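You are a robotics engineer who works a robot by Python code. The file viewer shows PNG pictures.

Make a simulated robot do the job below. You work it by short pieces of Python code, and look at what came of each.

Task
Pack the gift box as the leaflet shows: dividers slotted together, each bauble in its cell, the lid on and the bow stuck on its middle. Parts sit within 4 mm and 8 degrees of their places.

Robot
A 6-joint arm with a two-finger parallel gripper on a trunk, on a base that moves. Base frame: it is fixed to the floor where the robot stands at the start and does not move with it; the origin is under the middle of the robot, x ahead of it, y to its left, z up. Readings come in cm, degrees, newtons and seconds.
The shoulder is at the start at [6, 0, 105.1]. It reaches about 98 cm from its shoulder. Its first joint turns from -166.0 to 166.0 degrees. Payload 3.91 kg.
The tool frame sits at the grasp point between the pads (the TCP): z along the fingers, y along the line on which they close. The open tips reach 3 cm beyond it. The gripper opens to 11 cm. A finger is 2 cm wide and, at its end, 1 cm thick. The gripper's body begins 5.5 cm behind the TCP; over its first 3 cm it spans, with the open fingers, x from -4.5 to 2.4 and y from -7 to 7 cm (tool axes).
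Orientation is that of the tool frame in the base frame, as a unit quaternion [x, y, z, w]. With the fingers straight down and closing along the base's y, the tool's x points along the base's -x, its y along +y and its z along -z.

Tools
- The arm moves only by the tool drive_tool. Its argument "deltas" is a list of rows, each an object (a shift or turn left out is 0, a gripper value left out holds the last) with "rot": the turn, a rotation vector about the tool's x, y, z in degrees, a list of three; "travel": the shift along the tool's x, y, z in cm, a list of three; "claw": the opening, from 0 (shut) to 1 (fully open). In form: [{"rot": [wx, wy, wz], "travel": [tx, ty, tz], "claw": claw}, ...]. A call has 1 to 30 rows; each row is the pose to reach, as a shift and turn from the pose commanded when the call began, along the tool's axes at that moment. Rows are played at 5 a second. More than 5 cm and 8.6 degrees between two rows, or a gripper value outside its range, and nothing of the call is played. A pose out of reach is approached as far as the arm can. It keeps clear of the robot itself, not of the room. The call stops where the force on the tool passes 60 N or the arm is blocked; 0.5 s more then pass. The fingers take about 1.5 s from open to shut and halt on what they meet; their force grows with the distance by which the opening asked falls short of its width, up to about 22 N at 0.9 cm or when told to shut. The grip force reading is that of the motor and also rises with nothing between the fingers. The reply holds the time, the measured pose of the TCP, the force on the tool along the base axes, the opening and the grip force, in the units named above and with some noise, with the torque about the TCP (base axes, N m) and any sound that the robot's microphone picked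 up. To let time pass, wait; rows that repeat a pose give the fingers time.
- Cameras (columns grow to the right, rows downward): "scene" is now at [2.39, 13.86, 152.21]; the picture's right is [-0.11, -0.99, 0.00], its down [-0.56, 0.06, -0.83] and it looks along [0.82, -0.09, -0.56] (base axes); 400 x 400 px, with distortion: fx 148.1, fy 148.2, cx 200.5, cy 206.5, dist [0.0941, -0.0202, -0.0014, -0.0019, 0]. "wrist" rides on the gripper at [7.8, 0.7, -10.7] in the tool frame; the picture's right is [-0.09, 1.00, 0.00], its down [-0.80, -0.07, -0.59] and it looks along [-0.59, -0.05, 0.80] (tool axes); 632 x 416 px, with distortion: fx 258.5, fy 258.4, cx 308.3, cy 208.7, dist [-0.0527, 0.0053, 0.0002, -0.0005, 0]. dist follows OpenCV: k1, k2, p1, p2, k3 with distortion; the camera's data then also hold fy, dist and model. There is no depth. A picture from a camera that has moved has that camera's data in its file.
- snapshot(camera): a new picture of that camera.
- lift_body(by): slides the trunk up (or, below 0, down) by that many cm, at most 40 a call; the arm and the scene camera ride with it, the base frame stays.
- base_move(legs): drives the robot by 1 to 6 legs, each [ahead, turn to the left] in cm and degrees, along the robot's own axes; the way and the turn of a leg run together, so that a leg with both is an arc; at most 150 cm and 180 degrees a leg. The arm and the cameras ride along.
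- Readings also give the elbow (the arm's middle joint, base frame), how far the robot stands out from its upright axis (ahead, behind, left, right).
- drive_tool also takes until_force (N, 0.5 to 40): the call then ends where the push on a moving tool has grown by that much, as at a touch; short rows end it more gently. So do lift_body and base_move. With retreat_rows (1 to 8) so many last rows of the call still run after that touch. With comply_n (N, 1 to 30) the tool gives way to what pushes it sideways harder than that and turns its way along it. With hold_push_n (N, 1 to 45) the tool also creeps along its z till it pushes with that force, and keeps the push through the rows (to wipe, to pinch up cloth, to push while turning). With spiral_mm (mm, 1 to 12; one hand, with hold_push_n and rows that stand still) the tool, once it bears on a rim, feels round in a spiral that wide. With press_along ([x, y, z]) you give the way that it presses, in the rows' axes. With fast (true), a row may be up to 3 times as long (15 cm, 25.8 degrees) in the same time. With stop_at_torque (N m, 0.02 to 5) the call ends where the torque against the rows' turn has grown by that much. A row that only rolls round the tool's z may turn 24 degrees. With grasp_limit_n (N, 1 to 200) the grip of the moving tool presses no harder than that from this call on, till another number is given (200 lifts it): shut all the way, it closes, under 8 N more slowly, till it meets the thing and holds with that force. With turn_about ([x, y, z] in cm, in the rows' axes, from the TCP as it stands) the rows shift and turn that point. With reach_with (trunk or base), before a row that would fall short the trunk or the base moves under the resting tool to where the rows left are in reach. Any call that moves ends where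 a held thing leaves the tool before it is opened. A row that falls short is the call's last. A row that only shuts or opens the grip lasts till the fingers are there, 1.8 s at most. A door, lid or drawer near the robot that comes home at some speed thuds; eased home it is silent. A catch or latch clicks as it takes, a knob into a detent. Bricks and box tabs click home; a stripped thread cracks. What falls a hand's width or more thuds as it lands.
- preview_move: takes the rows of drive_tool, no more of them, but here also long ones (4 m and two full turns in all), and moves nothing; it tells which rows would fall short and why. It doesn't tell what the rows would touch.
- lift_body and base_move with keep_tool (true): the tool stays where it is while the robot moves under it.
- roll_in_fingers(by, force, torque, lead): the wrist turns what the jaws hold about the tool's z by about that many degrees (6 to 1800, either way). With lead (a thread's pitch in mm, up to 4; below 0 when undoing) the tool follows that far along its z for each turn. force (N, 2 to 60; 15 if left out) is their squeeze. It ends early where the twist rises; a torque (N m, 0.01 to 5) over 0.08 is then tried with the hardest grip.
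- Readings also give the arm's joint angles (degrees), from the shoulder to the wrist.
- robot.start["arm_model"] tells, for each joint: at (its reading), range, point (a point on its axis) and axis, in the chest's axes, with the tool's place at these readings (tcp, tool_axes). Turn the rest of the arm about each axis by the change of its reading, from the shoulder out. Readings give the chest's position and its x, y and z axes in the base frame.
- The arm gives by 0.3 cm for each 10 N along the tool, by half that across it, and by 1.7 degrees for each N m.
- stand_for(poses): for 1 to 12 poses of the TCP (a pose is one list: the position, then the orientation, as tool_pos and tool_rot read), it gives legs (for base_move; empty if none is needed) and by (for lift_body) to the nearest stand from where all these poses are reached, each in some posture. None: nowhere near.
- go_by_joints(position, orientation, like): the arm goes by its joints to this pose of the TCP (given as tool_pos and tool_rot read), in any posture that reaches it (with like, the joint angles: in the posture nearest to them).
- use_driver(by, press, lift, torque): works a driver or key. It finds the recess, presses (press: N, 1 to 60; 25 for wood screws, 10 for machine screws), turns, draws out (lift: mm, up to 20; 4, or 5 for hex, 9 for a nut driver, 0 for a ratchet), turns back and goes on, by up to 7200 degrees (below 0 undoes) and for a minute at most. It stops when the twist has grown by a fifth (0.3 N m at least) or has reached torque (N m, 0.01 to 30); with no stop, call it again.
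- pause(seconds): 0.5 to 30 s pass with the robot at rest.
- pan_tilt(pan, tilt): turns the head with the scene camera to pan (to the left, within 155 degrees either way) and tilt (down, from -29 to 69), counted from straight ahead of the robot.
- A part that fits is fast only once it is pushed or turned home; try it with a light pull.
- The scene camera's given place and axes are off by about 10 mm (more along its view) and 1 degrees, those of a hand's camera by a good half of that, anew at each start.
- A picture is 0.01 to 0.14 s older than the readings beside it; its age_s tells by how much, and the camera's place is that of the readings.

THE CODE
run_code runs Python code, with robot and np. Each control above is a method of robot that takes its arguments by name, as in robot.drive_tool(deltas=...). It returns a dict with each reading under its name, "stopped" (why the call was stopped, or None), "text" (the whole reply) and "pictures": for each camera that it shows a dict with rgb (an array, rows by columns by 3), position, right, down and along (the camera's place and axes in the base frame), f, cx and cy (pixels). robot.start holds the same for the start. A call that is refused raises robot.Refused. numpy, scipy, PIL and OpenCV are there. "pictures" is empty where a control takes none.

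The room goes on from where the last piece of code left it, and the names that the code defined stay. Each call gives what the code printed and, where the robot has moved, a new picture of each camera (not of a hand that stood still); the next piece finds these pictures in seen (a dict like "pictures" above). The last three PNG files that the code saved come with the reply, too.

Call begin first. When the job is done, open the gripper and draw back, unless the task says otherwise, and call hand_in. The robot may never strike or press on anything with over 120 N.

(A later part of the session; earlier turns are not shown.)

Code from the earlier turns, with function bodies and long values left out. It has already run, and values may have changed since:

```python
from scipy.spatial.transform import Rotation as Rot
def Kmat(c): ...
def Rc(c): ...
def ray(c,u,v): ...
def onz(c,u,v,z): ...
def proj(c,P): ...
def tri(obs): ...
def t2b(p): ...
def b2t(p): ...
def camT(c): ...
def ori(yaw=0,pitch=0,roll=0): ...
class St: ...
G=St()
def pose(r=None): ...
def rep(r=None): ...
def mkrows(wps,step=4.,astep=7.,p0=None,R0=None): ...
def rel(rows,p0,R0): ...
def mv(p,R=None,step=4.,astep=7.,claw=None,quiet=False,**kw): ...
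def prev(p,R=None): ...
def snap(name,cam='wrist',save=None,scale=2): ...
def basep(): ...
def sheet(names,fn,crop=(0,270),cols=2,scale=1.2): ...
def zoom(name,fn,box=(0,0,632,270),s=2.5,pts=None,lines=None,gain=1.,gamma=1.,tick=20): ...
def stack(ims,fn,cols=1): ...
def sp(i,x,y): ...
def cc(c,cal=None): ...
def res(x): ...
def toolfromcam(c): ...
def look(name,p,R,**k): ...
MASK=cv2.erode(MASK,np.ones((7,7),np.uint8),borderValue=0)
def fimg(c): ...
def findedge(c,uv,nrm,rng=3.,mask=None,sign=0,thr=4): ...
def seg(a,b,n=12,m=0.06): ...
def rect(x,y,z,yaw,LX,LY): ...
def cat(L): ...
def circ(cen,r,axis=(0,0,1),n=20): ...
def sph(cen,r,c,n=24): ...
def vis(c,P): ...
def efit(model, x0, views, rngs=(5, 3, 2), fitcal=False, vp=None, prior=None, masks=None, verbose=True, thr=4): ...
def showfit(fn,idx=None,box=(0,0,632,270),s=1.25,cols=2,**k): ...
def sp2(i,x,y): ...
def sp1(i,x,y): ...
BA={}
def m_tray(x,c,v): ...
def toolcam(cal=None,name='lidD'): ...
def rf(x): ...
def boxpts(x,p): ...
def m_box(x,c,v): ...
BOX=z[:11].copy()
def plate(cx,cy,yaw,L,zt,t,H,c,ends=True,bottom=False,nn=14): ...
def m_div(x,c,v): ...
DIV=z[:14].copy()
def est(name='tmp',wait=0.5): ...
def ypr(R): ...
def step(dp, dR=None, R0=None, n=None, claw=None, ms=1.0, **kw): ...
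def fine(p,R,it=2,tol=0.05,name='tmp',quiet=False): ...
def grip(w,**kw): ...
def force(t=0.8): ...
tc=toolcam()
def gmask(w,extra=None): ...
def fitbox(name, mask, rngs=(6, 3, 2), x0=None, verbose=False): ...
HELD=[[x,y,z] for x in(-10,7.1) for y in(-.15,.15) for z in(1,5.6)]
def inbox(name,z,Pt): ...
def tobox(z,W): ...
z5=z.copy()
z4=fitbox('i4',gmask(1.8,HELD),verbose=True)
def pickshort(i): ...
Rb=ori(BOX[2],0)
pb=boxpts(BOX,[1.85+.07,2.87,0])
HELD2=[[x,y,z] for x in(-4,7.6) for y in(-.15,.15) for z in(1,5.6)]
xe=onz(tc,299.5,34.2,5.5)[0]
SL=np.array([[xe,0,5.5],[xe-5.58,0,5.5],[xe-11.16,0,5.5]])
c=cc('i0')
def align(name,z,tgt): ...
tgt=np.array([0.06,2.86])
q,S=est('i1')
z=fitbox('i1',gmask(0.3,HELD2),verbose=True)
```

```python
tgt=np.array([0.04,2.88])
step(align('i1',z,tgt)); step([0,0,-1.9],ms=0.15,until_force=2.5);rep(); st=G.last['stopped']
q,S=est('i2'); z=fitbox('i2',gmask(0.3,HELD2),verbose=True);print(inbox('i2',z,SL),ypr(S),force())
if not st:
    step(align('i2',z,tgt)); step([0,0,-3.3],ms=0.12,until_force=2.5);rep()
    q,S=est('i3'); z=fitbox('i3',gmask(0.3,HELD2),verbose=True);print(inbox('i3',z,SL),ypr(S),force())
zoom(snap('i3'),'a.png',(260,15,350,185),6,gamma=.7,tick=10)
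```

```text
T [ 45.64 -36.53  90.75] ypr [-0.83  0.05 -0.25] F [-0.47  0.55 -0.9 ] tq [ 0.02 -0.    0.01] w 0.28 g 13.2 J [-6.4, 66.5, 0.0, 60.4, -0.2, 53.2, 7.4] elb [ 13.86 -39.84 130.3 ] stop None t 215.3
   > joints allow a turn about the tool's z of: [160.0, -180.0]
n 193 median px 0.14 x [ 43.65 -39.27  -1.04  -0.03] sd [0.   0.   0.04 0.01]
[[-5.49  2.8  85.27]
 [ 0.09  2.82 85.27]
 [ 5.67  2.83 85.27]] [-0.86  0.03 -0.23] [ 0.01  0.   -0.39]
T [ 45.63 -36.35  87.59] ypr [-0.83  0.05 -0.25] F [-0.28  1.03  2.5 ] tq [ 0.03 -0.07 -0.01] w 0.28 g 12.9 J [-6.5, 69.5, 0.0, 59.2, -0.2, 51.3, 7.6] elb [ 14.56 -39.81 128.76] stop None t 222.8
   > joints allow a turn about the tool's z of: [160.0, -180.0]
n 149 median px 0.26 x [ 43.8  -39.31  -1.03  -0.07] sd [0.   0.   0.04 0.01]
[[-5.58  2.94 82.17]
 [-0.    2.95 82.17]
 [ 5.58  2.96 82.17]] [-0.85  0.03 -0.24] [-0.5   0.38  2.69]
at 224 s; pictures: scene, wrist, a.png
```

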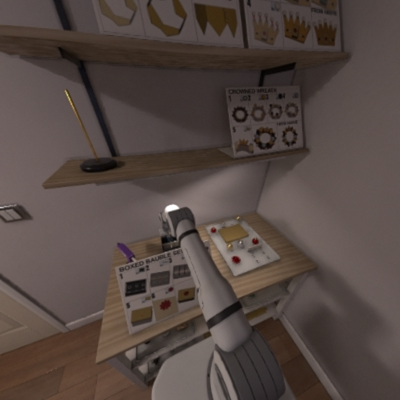

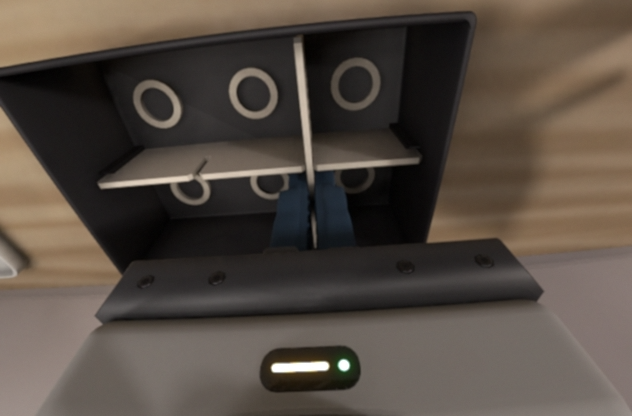

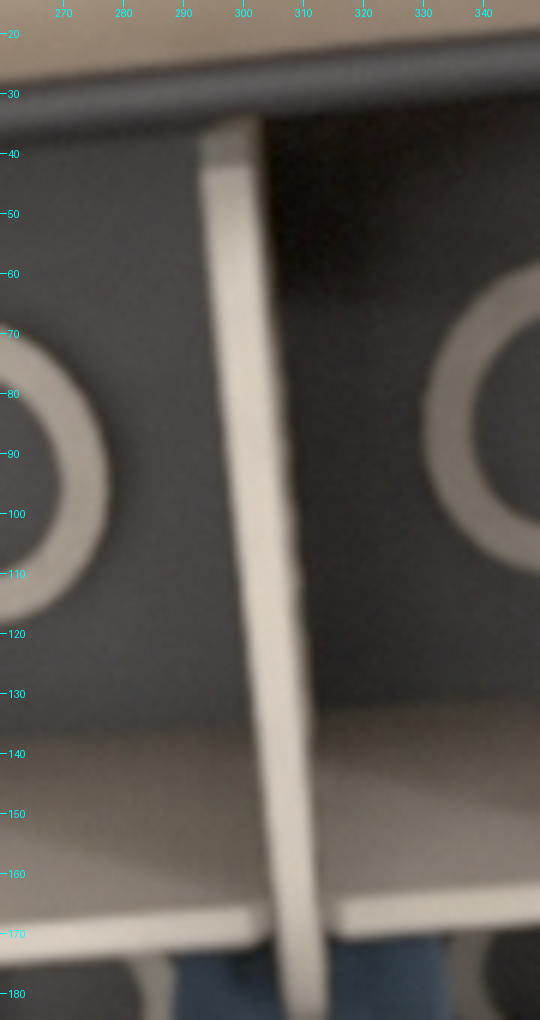

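```python
step([0,0,0.06]); grip(1.8); step([0,0,8],ms=1.5); est('i4')
zoom('i4','b.png',(100,0,480,260),3,gamma=.7)
grip(2.0); pickshort(2)
```

```text
fine err [-0.1   0.01 -0.05] [0.15 0.16 0.37]
T [ 21.97 -86.55  87.64] ypr [91.12 -0.1  -0.05] F [-0.3  -1.36  0.2 ] tq [-0.02  0.02  0.02] w 1.99 g 0.1 J [42.7, 59.6, 0.0, 81.8, -0.1, 38.3, -133.6] elb [  2.97 -69.03 135.1 ] stop None t 235.8
   > joints allow a turn about the tool's z of: [300.0, -40.0]
fine err [-0.06  0.1   0.01] [ 0.01 -0.31 -0.15]
at 237 s; pictures: scene, wrist, b.png, a.png
```

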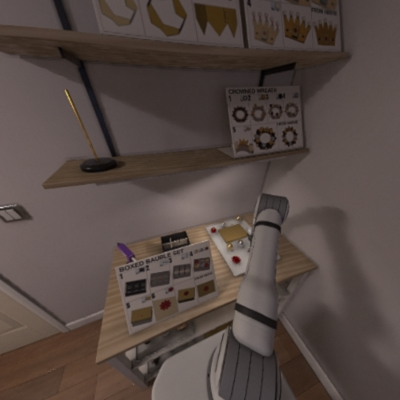

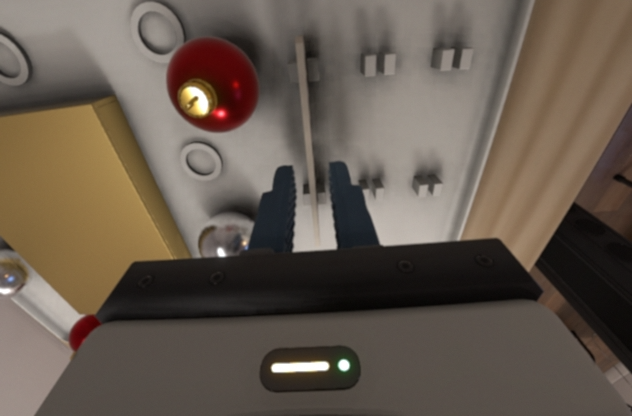

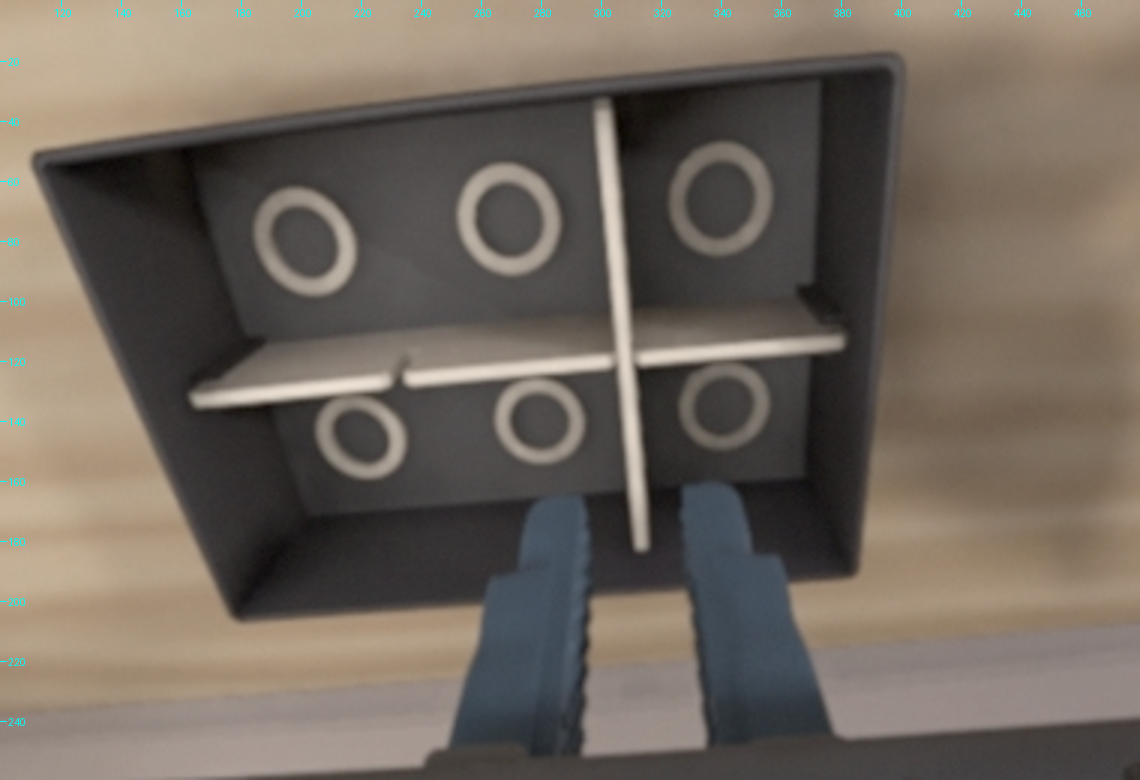

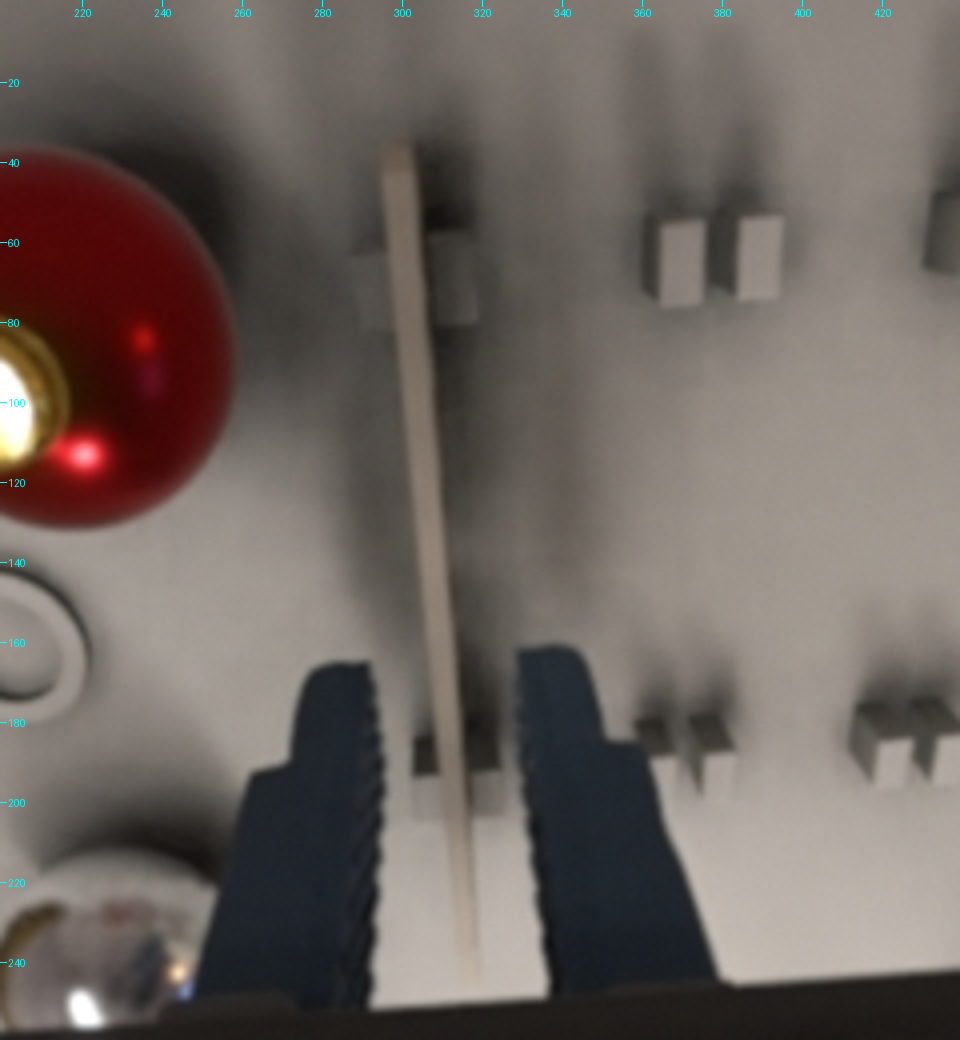

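```python
grip(0); q,S=est('g1'); print(q,ypr(S),G.last['width'])
step([0,0,2],ms=0.3,until_force=6);rep()
step([0,0,7.5],ms=1.5);est('g2')
mv([38,-66,97],ori(45,0),quiet=True)
BOX[:3]=[43.7,-39.31,-1.02]
Rb=ori(BOX[2],0); pb=boxpts(BOX,[1.75+.05,-2.92,0])
mv(pb+[0,0,96],Rb,quiet=True); q,S=fine(pb+[0,0,94.6],Rb,name='i0')
z=fitbox('i0',gmask(0.3,HELD2),verbose=True)
zoom('i0','a.png',(160,0,520,260),3.5,gamma=.7)
stack([zoom(n,None,(280,20,320,60),12,tick=5) for n in('g2','i0')],'b.png',2)
```

```text
[ 21.92 -86.76  87.81] [91.71 -0.03  0.4 ] 0.2
T [ 21.86 -86.85  89.78] ypr [91.73  0.05  0.41] F [ 0.17  0.25 -0.5 ] tq [-0.04  0.01  0.01] w 0.2 g 13.6 J [42.7, 57.6, 0.0, 82.1, -0.5, 40.5, -133.9] elb [  2.36 -68.82 136.27] stop None t 241.2
   > joints allow a turn about the tool's z of: [300.0, -30.0]
fine err [-0.01 -0.04 -0.09] [0.06 0.49 0.32]
n 199 median px 0.11 x [ 43.73 -39.32  -0.96   0.13] sd [0.   0.01 0.05 0.01]
at 249 s; pictures: scene, wrist, a.png, b.png
```

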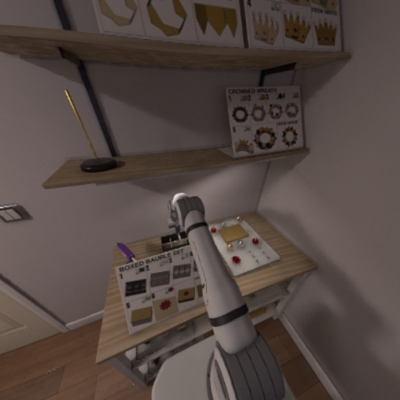

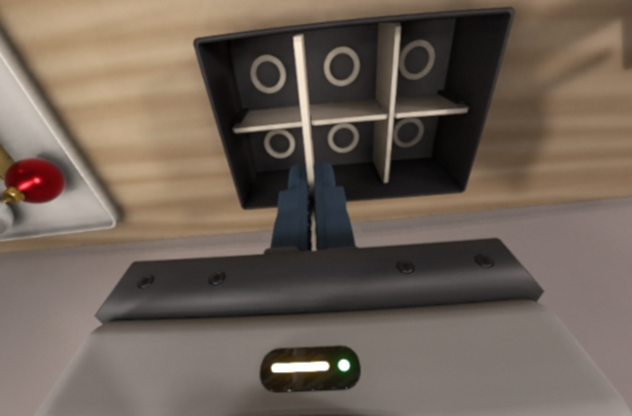

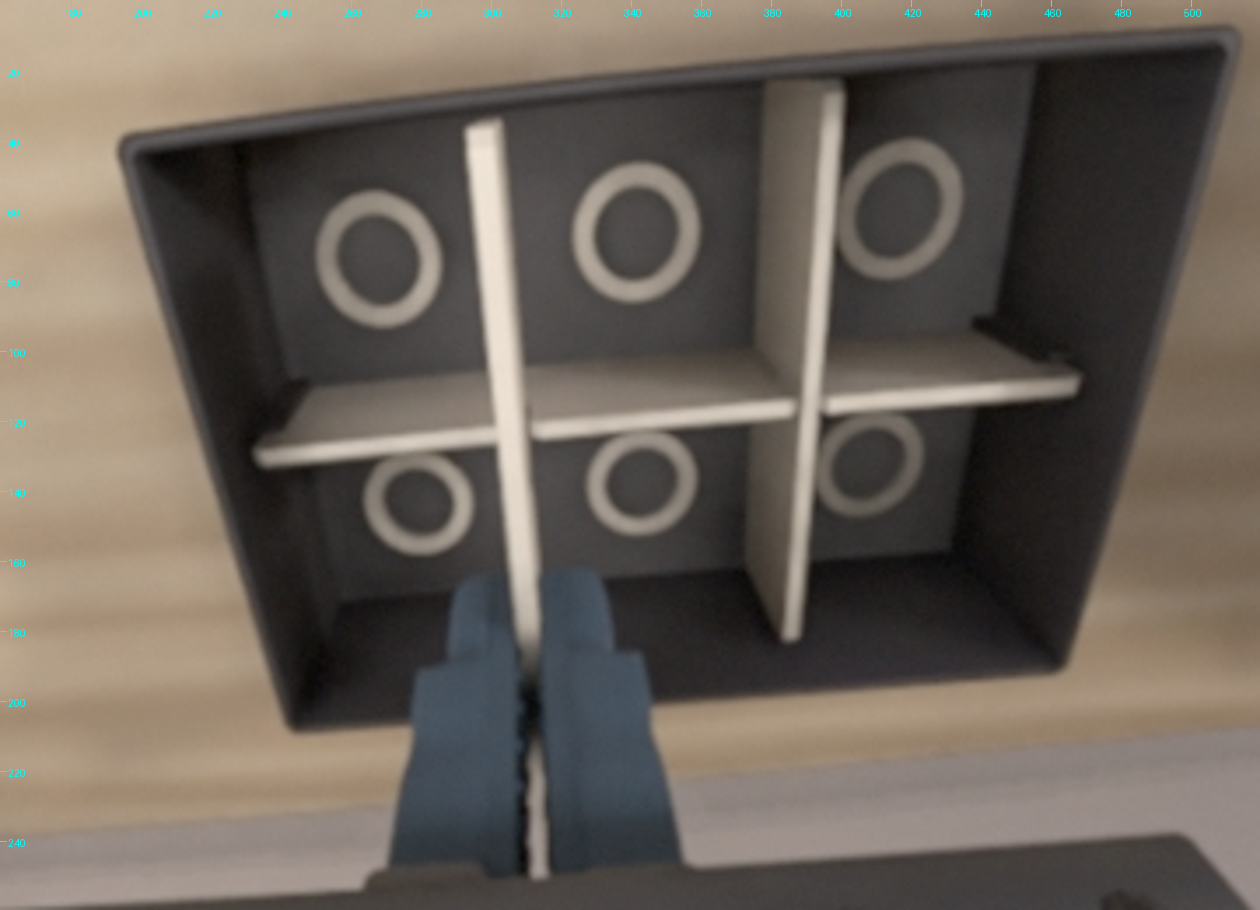

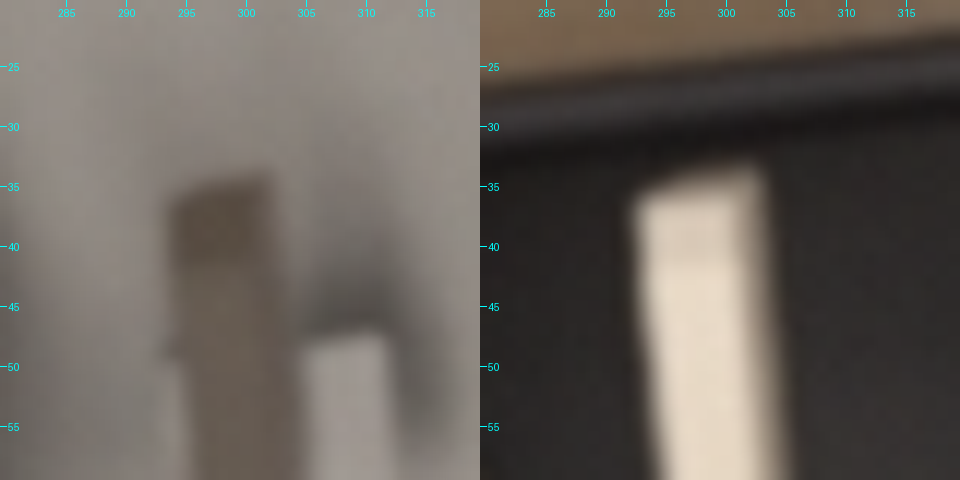

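```python
xe=7.33; SL=np.array([[xe,0,5.53],[xe-5.58,0,5.53],[xe-11.16,0,5.53]])
c=cc('i0');print('long div',tobox(z,onz(c,290,124.4,86.77+z[3])),tobox(z,onz(c,320,121.7,86.77+z[3])),'slot L edge',tobox(z,onz(c,311.3,122.5,86.77+z[3])),inbox('i0',z,SL))
tgt=np.array([0.03,-2.9]); nm='i0'
for k,dz in enumerate((-1.85,-1.9,-3.3)):
    step(align(nm,z,tgt)); step([0,0,dz],ms=0.14,until_force=2.5);rep(); st=G.last['stopped']
    nm='i%d'%(k+1); q,S=est(nm); z=fitbox(nm,gmask(0.3,HELD2),verbose=True);print(inbox(nm,z,SL),ypr(S),force())
    if st: break
zoom(nm,'a.png',(260,15,350,185),6,gamma=.7,tick=10)
```

```text
long div [-0.02 -4.19 86.77] [-0.01 -2.03 86.77] slot L edge [-0.01 -2.65 86.77] [[-5.53 -2.81 89.03]
 [ 0.05 -2.85 89.08]
 [ 5.63 -2.89 89.13]]
T [ 45.6  -42.14  92.58] ypr [-1.33  0.47 -0.02] F [-0.5   0.69  0.1 ] tq [-0.02 -0.01 -0.01] w 0.2 g 13.6 J [-1.7, 63.6, 0.0, 63.2, -0.1, 52.7, 3.1] elb [ 13.7  -43.21 132.06] stop None t 252.8
   > joints allow a turn about the tool's z of: [170.0, -170.0]
n 196 median px 0.16 x [ 43.67 -39.34  -0.96   0.  ] sd [0.   0.   0.05 0.01]
[[-5.47 -2.76 87.05]
 [ 0.11 -2.8  87.09]
 [ 5.68 -2.83 87.13]] [-1.35  0.44 -0.09] [ 0.06 -0.07 -0.37]
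T [ 45.35 -42.41  90.79] ypr [-1.33  0.47 -0.02] F [-0.03 -0.94 -0.5 ] tq [ 0.02 -0.01  0.  ] w 0.2 g 13.4 J [-1.6, 65.2, 0.0, 63.0, -0.1, 51.3, 3.0] elb [ 13.89 -43.36 131.15] stop None t 257.7
   > joints allow a turn about the tool's z of: [170.0, -170.0]
n 180 median px 0.18 x [ 43.7  -39.36  -0.9   -0.03] sd [0.   0.   0.04 0.01]
[[-5.55 -2.91 85.17]
 [ 0.03 -2.95 85.22]
 [ 5.61 -2.98 85.27]] [-1.31  0.49 -0.01] [-0.01  0.09 -0.31]
T [ 45.27 -42.41  87.74] ypr [-1.33  0.11 -0.03] F [-0.28  0.3   2.3 ] tq [0.02 0.05 0.  ] w 0.2 g 13.5 J [-1.5, 68.3, 0.0, 61.6, 0.0, 49.9, 3.0] elb [ 14.58 -43.5  129.36] stop stopped in row 24: the force on the tool changed by as much as was asked; the commanded pose now lies on the row's line, as far along as the tool got t 264.6
   > joints allow a turn about the tool's z of: [170.0, -170.0]
   > stopped in row 24: the force on the tool changed by as much as was asked; the commanded pose now lies on the row's line, as far along as the tool got
n 139 median px 0.24 x [ 43.68 -39.4   -1.13  -0.02] sd [0.   0.   0.04 0.01]
[[-5.61 -2.91 82.28]
 [-0.03 -2.93 82.3 ]
 [ 5.55 -2.96 82.31]] [-1.35  0.15 -0.04] [0.41 0.09 1.22]
at 266 s; pictures: scene, wrist, a.png
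```

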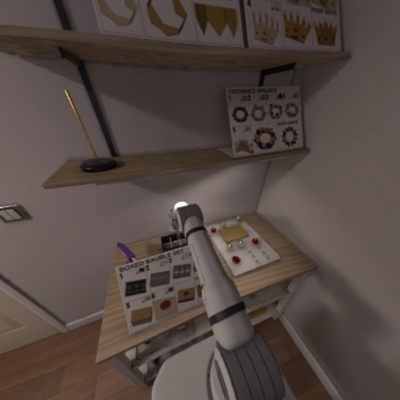

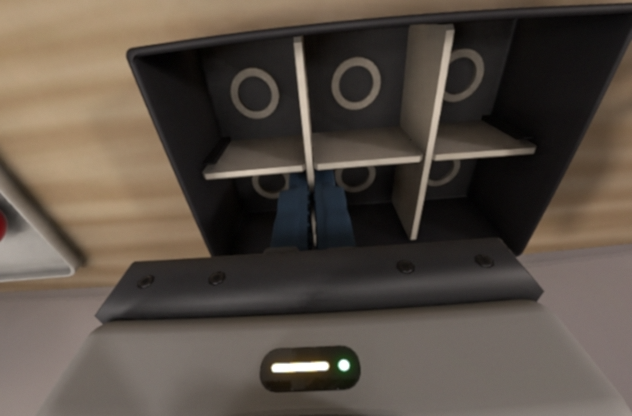

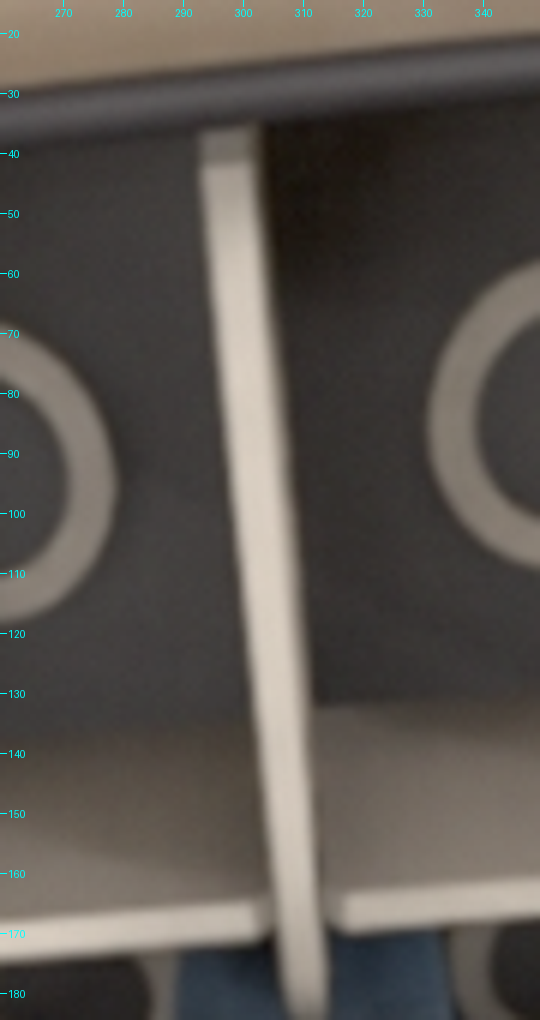

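```python
step([0,0,0.03]); grip(1.8); step([0,0,8],ms=1.5); grip(11)
look('i5',[44,-39.3,96],ori(0,0),quiet=True); z=fitbox('i5',MASK,verbose=True)
mv([38,-66,97],ori(0,0),quiet=True)
look('bA',[29,-78,93],ori(0,0),quiet=True)
look('bB',[24,-80,90],ori(0,30),quiet=True)
look('bC',[26,-90,92],ori(0,0),quiet=True)
look('bD',[28,-82,93],ori(-60,0),quiet=True)
zoom('i5','c.png',(100,0,520,260),3,gamma=.7)
stack([zoom(n,None,(60,0,580,260),1.6) for n in['bA','bB','bC','bD']],'a.png',2)
```

```text
n 163 median px 0.08 x [ 43.68 -39.38  -1.09   0.07] sd [0.01 0.01 0.07 0.02]
at 284 s; pictures: scene, wrist, c.png, a.png
```

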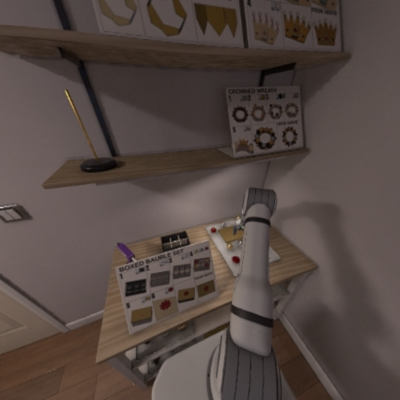

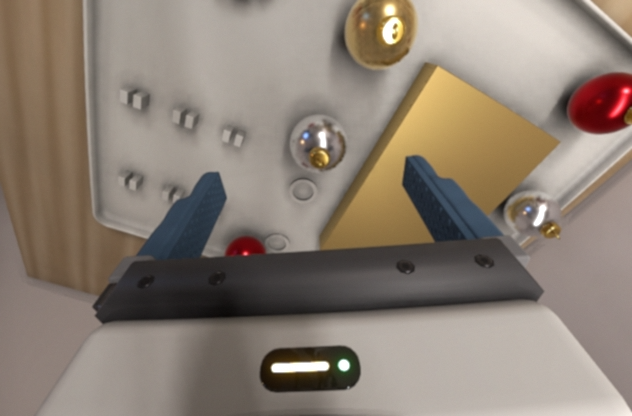

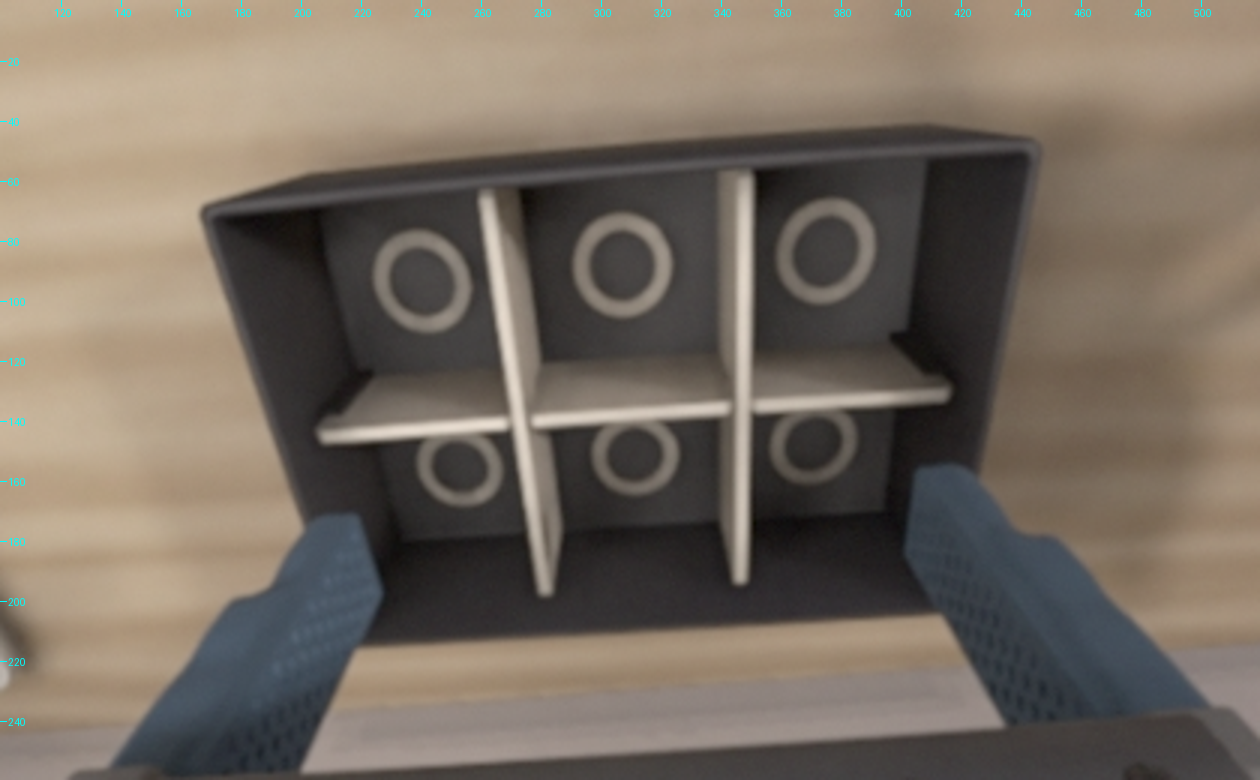

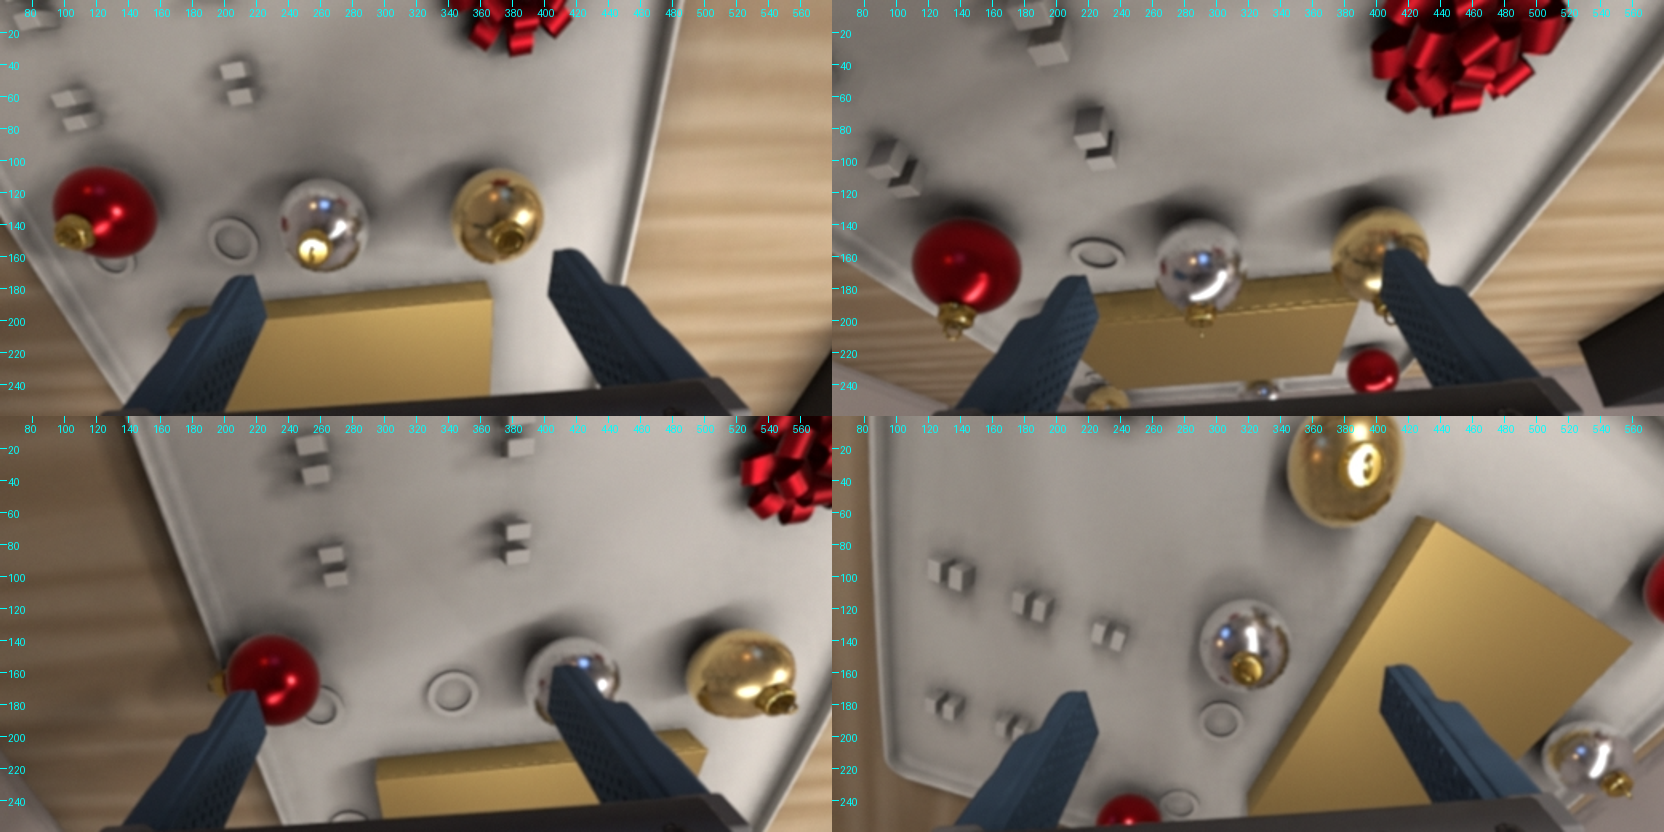

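```python
mv([27,-84,97],ori(-60,0),quiet=True)
look('rA',[30,-93,95],ori(0,0),quiet=True)
look('rB',[28,-92,95],ori(60,0),quiet=True)
look('rC',[28,-94,95],ori(-60,0),quiet=True)
look('rD',[30,-93,95],ori(0,0),quiet=True)
stack([zoom(n,None,(60,0,580,260),1.6) for n in['rA','rB','rC','rD']],'a.png',2)
stack([zoom('bB',None,(100,120,200,220),6,tick=10),zoom('bB',None,(240,120,340,220),6,tick=10),zoom('bA',None,(80,90,180,190),6,tick=10),zoom('bC',None,(470,110,570,210),6,tick=10)],'b.png',2)
```

```text
at 298 s; pictures: scene, wrist, a.png, b.png
```

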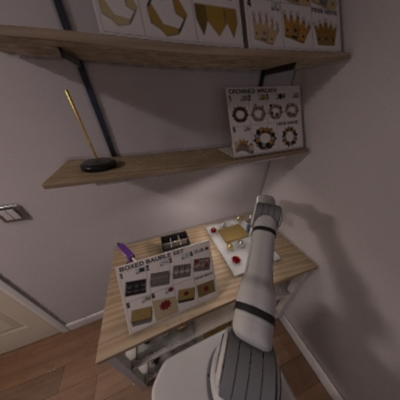

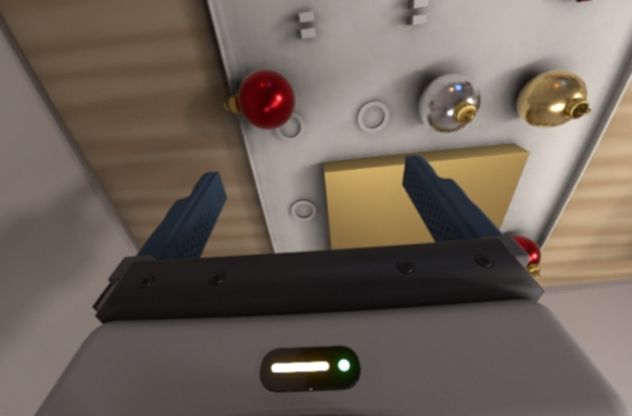

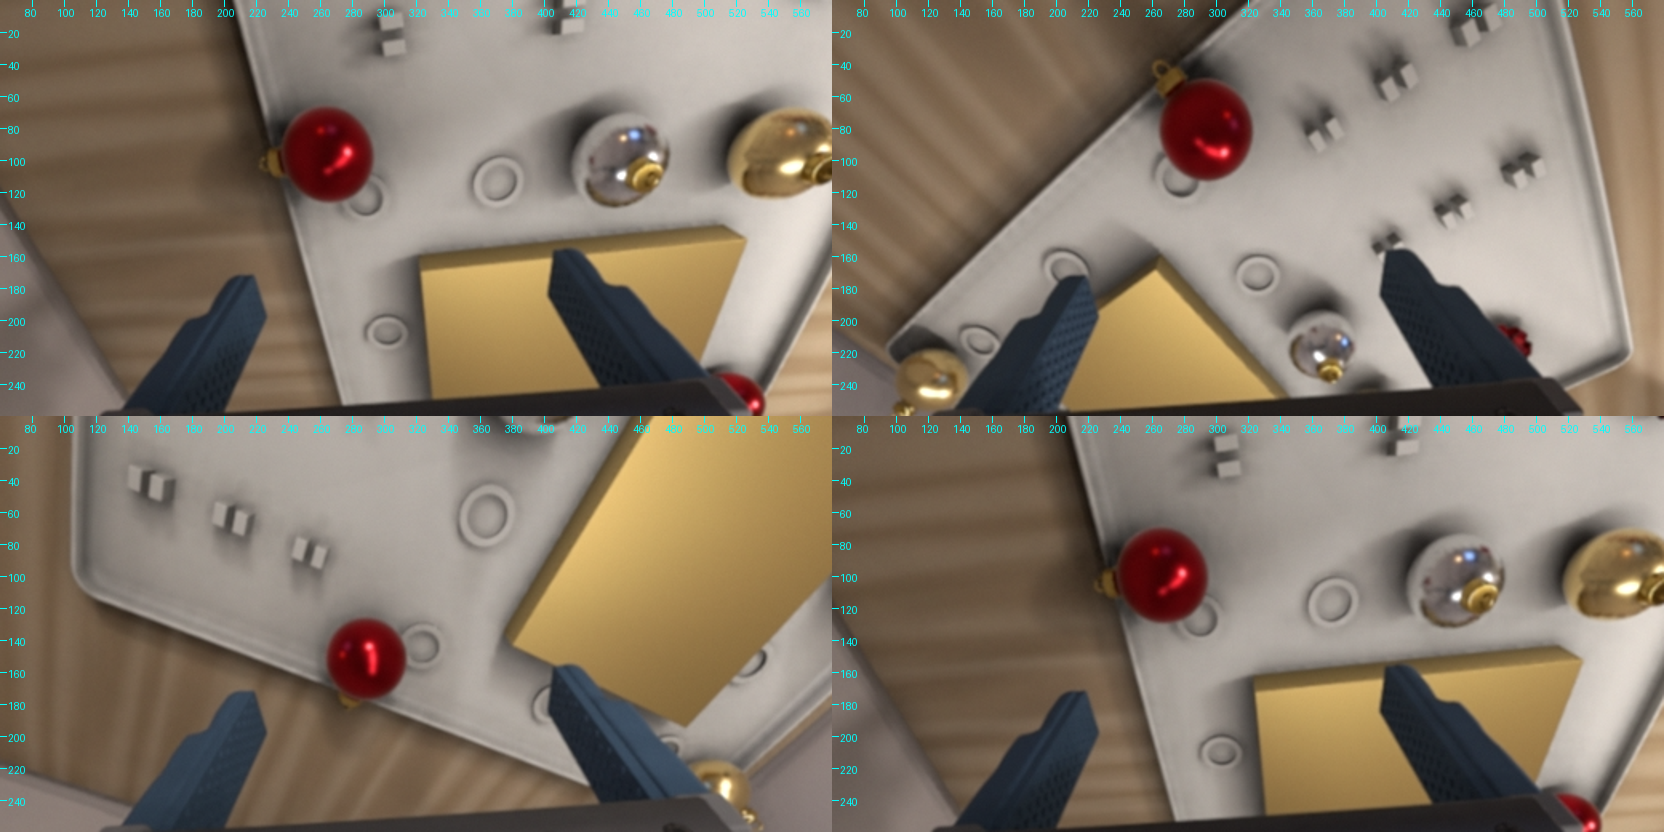

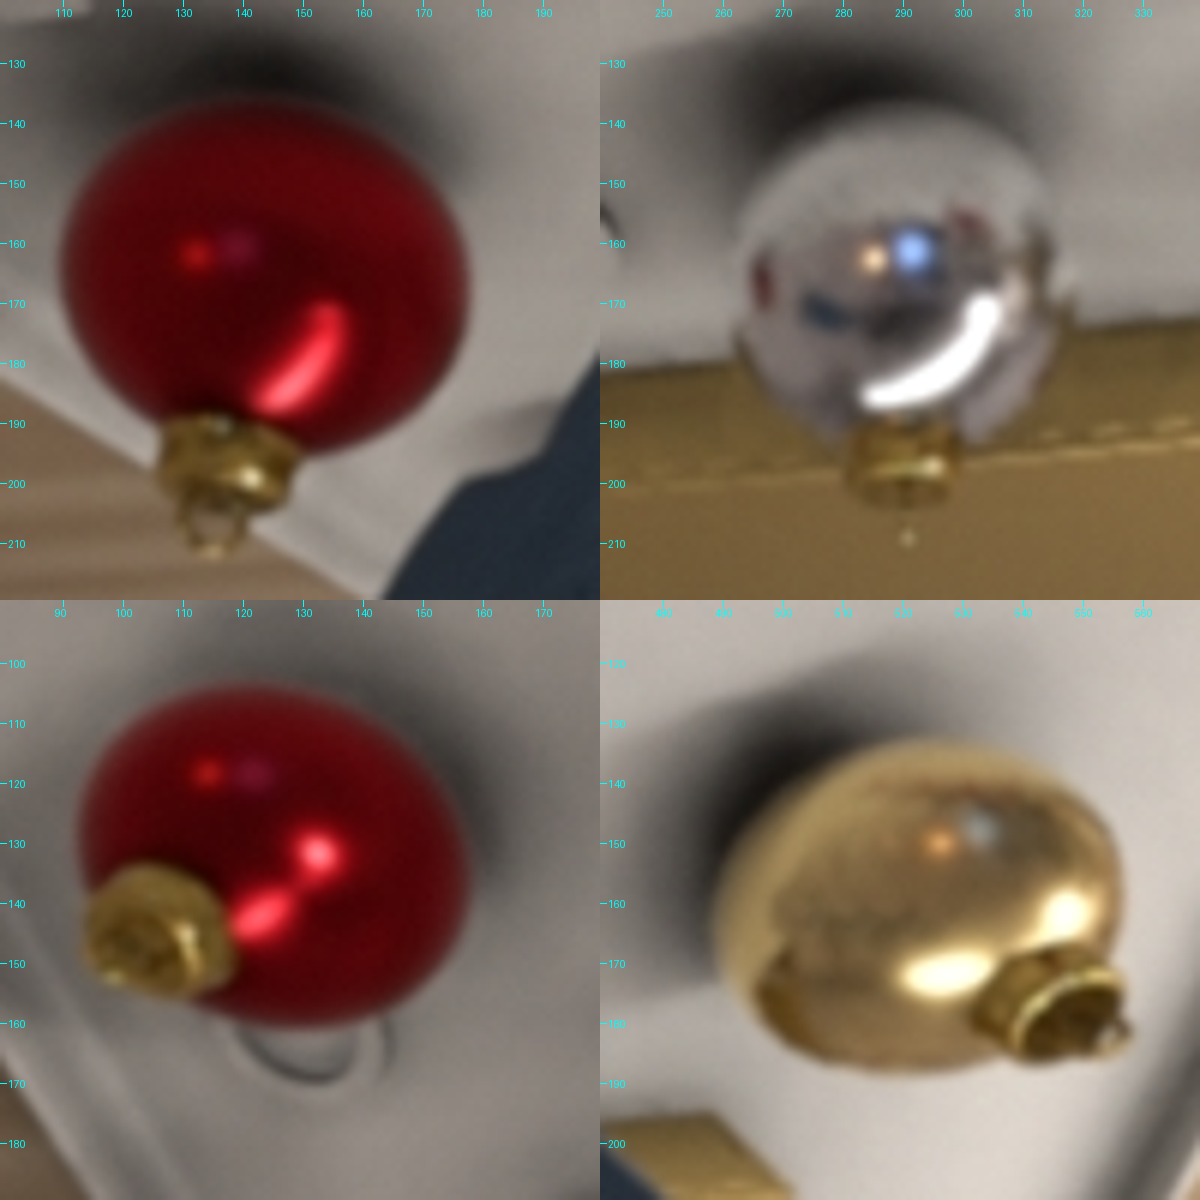

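```python
def fitball(p0,views,r=2.17,rngs=(6,3,2),masks=None,verbose=True,zprior=5):
    def m(x,c,v): return sph(x[:3],x[3],c,32)
    z=efit(m,np.r_[p0,r],views,rngs=rngs,vp=(0.06,0.1),prior=np.array([5,5,zprior,0.03]),masks=masks,verbose=verbose)
    return z[:3]
p,e=tri([(cc('rA'),264,96),(cc('rB'),293,81),(cc('rC'),288,151)]);print(p,e)
pR=fitball(p,['rA','rB','rC','rD'])
print('cap',tri([(cc('rA'),230,101),(cc('rB'),271,50),(cc('rC'),279,178)]),'loop',tri([(cc('rA'),221,102),(cc('rB'),263,37)]))
BA['S1']=fitball(BA['S1'],['bA','bB','bD','rA','rB']); BA['G1']=fitball(BA['G1'],['bA','bC','bD','rA'])
R1=fitball(BA['R1'],['bA','bB'])
def cappts(b,ax=(0,0,1),h=2.75,r=0.62):
    ax=np.array(ax,float);return np.vstack([circ(b+ax*h,r,ax,16)[0],b+ax*3.4,b+ax*2.05])
stack([zoom(v,None,bx,6,tick=10,pts=proj(cc(v),np.vstack([cappts(b),sph(b,2.17,cc(v))[0]]))) for v,bx,b in[('bB',(100,120,200,220),R1),('bB',(240,120,340,220),BA['S1']),('bA',(80,90,180,190),R1),('bC',(470,110,570,210),BA['G1'])]],'b.png',2)
```

```text
[ 26.71 -96.26  84.52] [0.07 0.07 0.09]
n 122 median px 0.17 x [ 26.79 -96.2   84.64   2.12] sd [0.05 0.04 0.17 0.02]
cap (array([ 26.77, -98.83,  84.96]), array([0.05, 0.03, 0.07])) loop (array([ 26.86, -99.81,  84.13]), array([0.05, 0.05]))
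n 131 median px 0.24 x [ 28.24 -81.83  84.62   2.17] sd [0.04 0.03 0.07 0.01]
n 104 median px 0.37 x [ 28.42 -73.52  84.58   2.16] sd [0.05 0.06 0.1  0.01]
n 59 median px 0.24 x [ 26.65 -92.14  84.69   2.13] sd [0.09 0.11 0.12 0.02]
at 298 s; pictures: b.png
```

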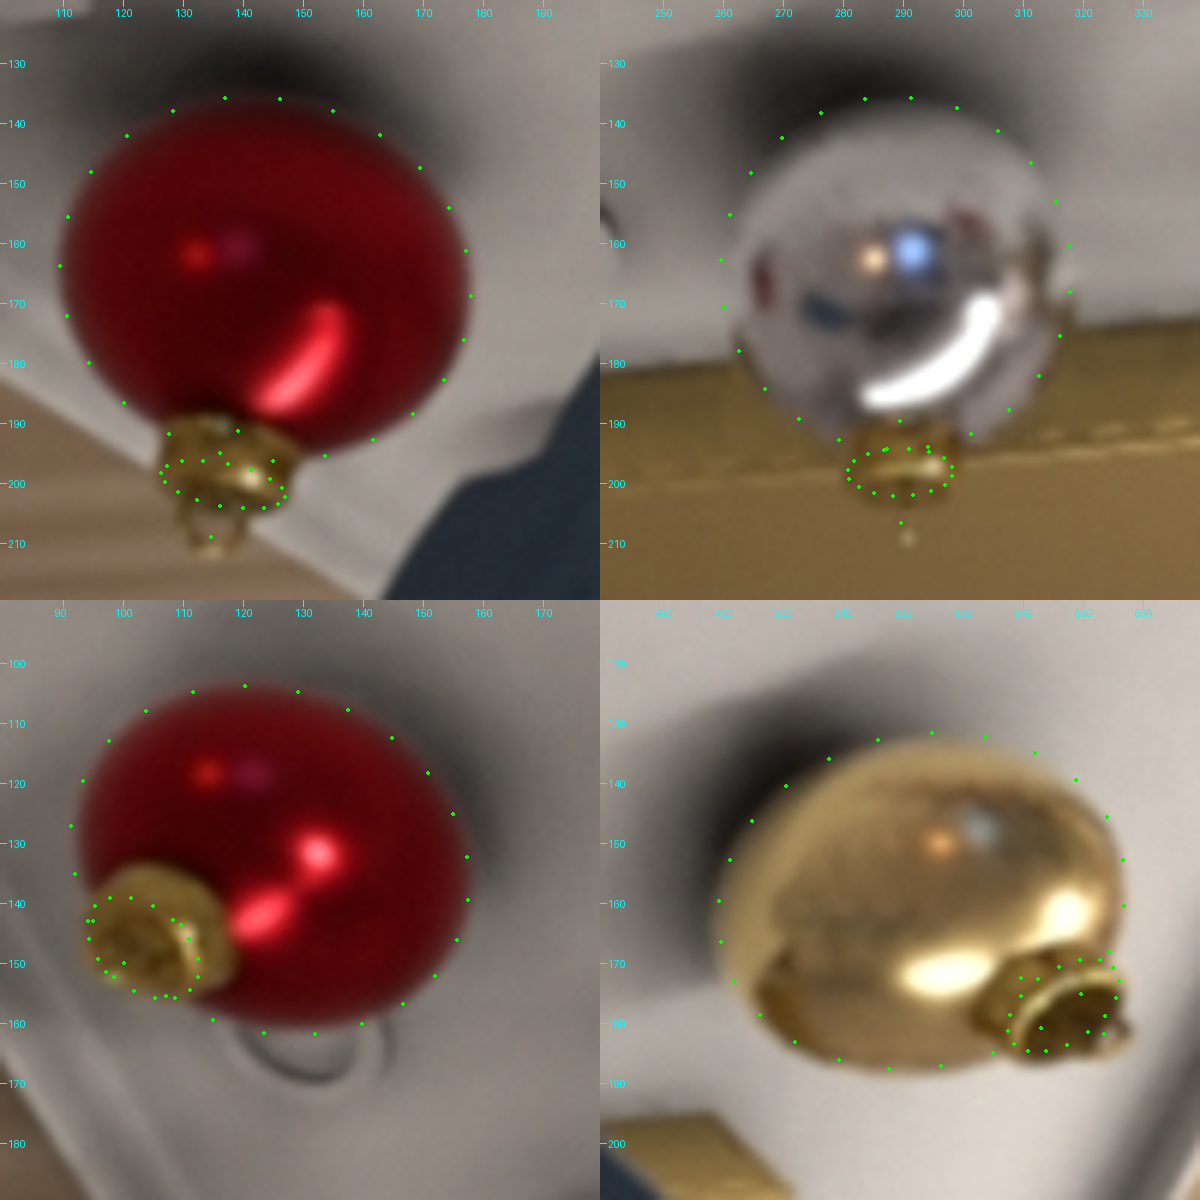

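```python
im=zoom('leaf3',None,(205,80,320,225),9,gamma=.7,gain=1.3,tick=500).rotate(180); im.save('a.png')
stack([zoom('bA',None,(235,135,275,175),10,tick=10),zoom('bD',None,(300,138,340,178),10,tick=10),zoom('rA',None,(445,90,485,130),10,tick=10),zoom('bA',None,(357,130,397,170),10,tick=10),zoom('bD',None,(370,10,410,50),10,tick=10),zoom('cal0',None,(430,25,470,65),10,tick=10)],'b.png',3)
```

```text
at 298 s; pictures: a.png, b.png
```

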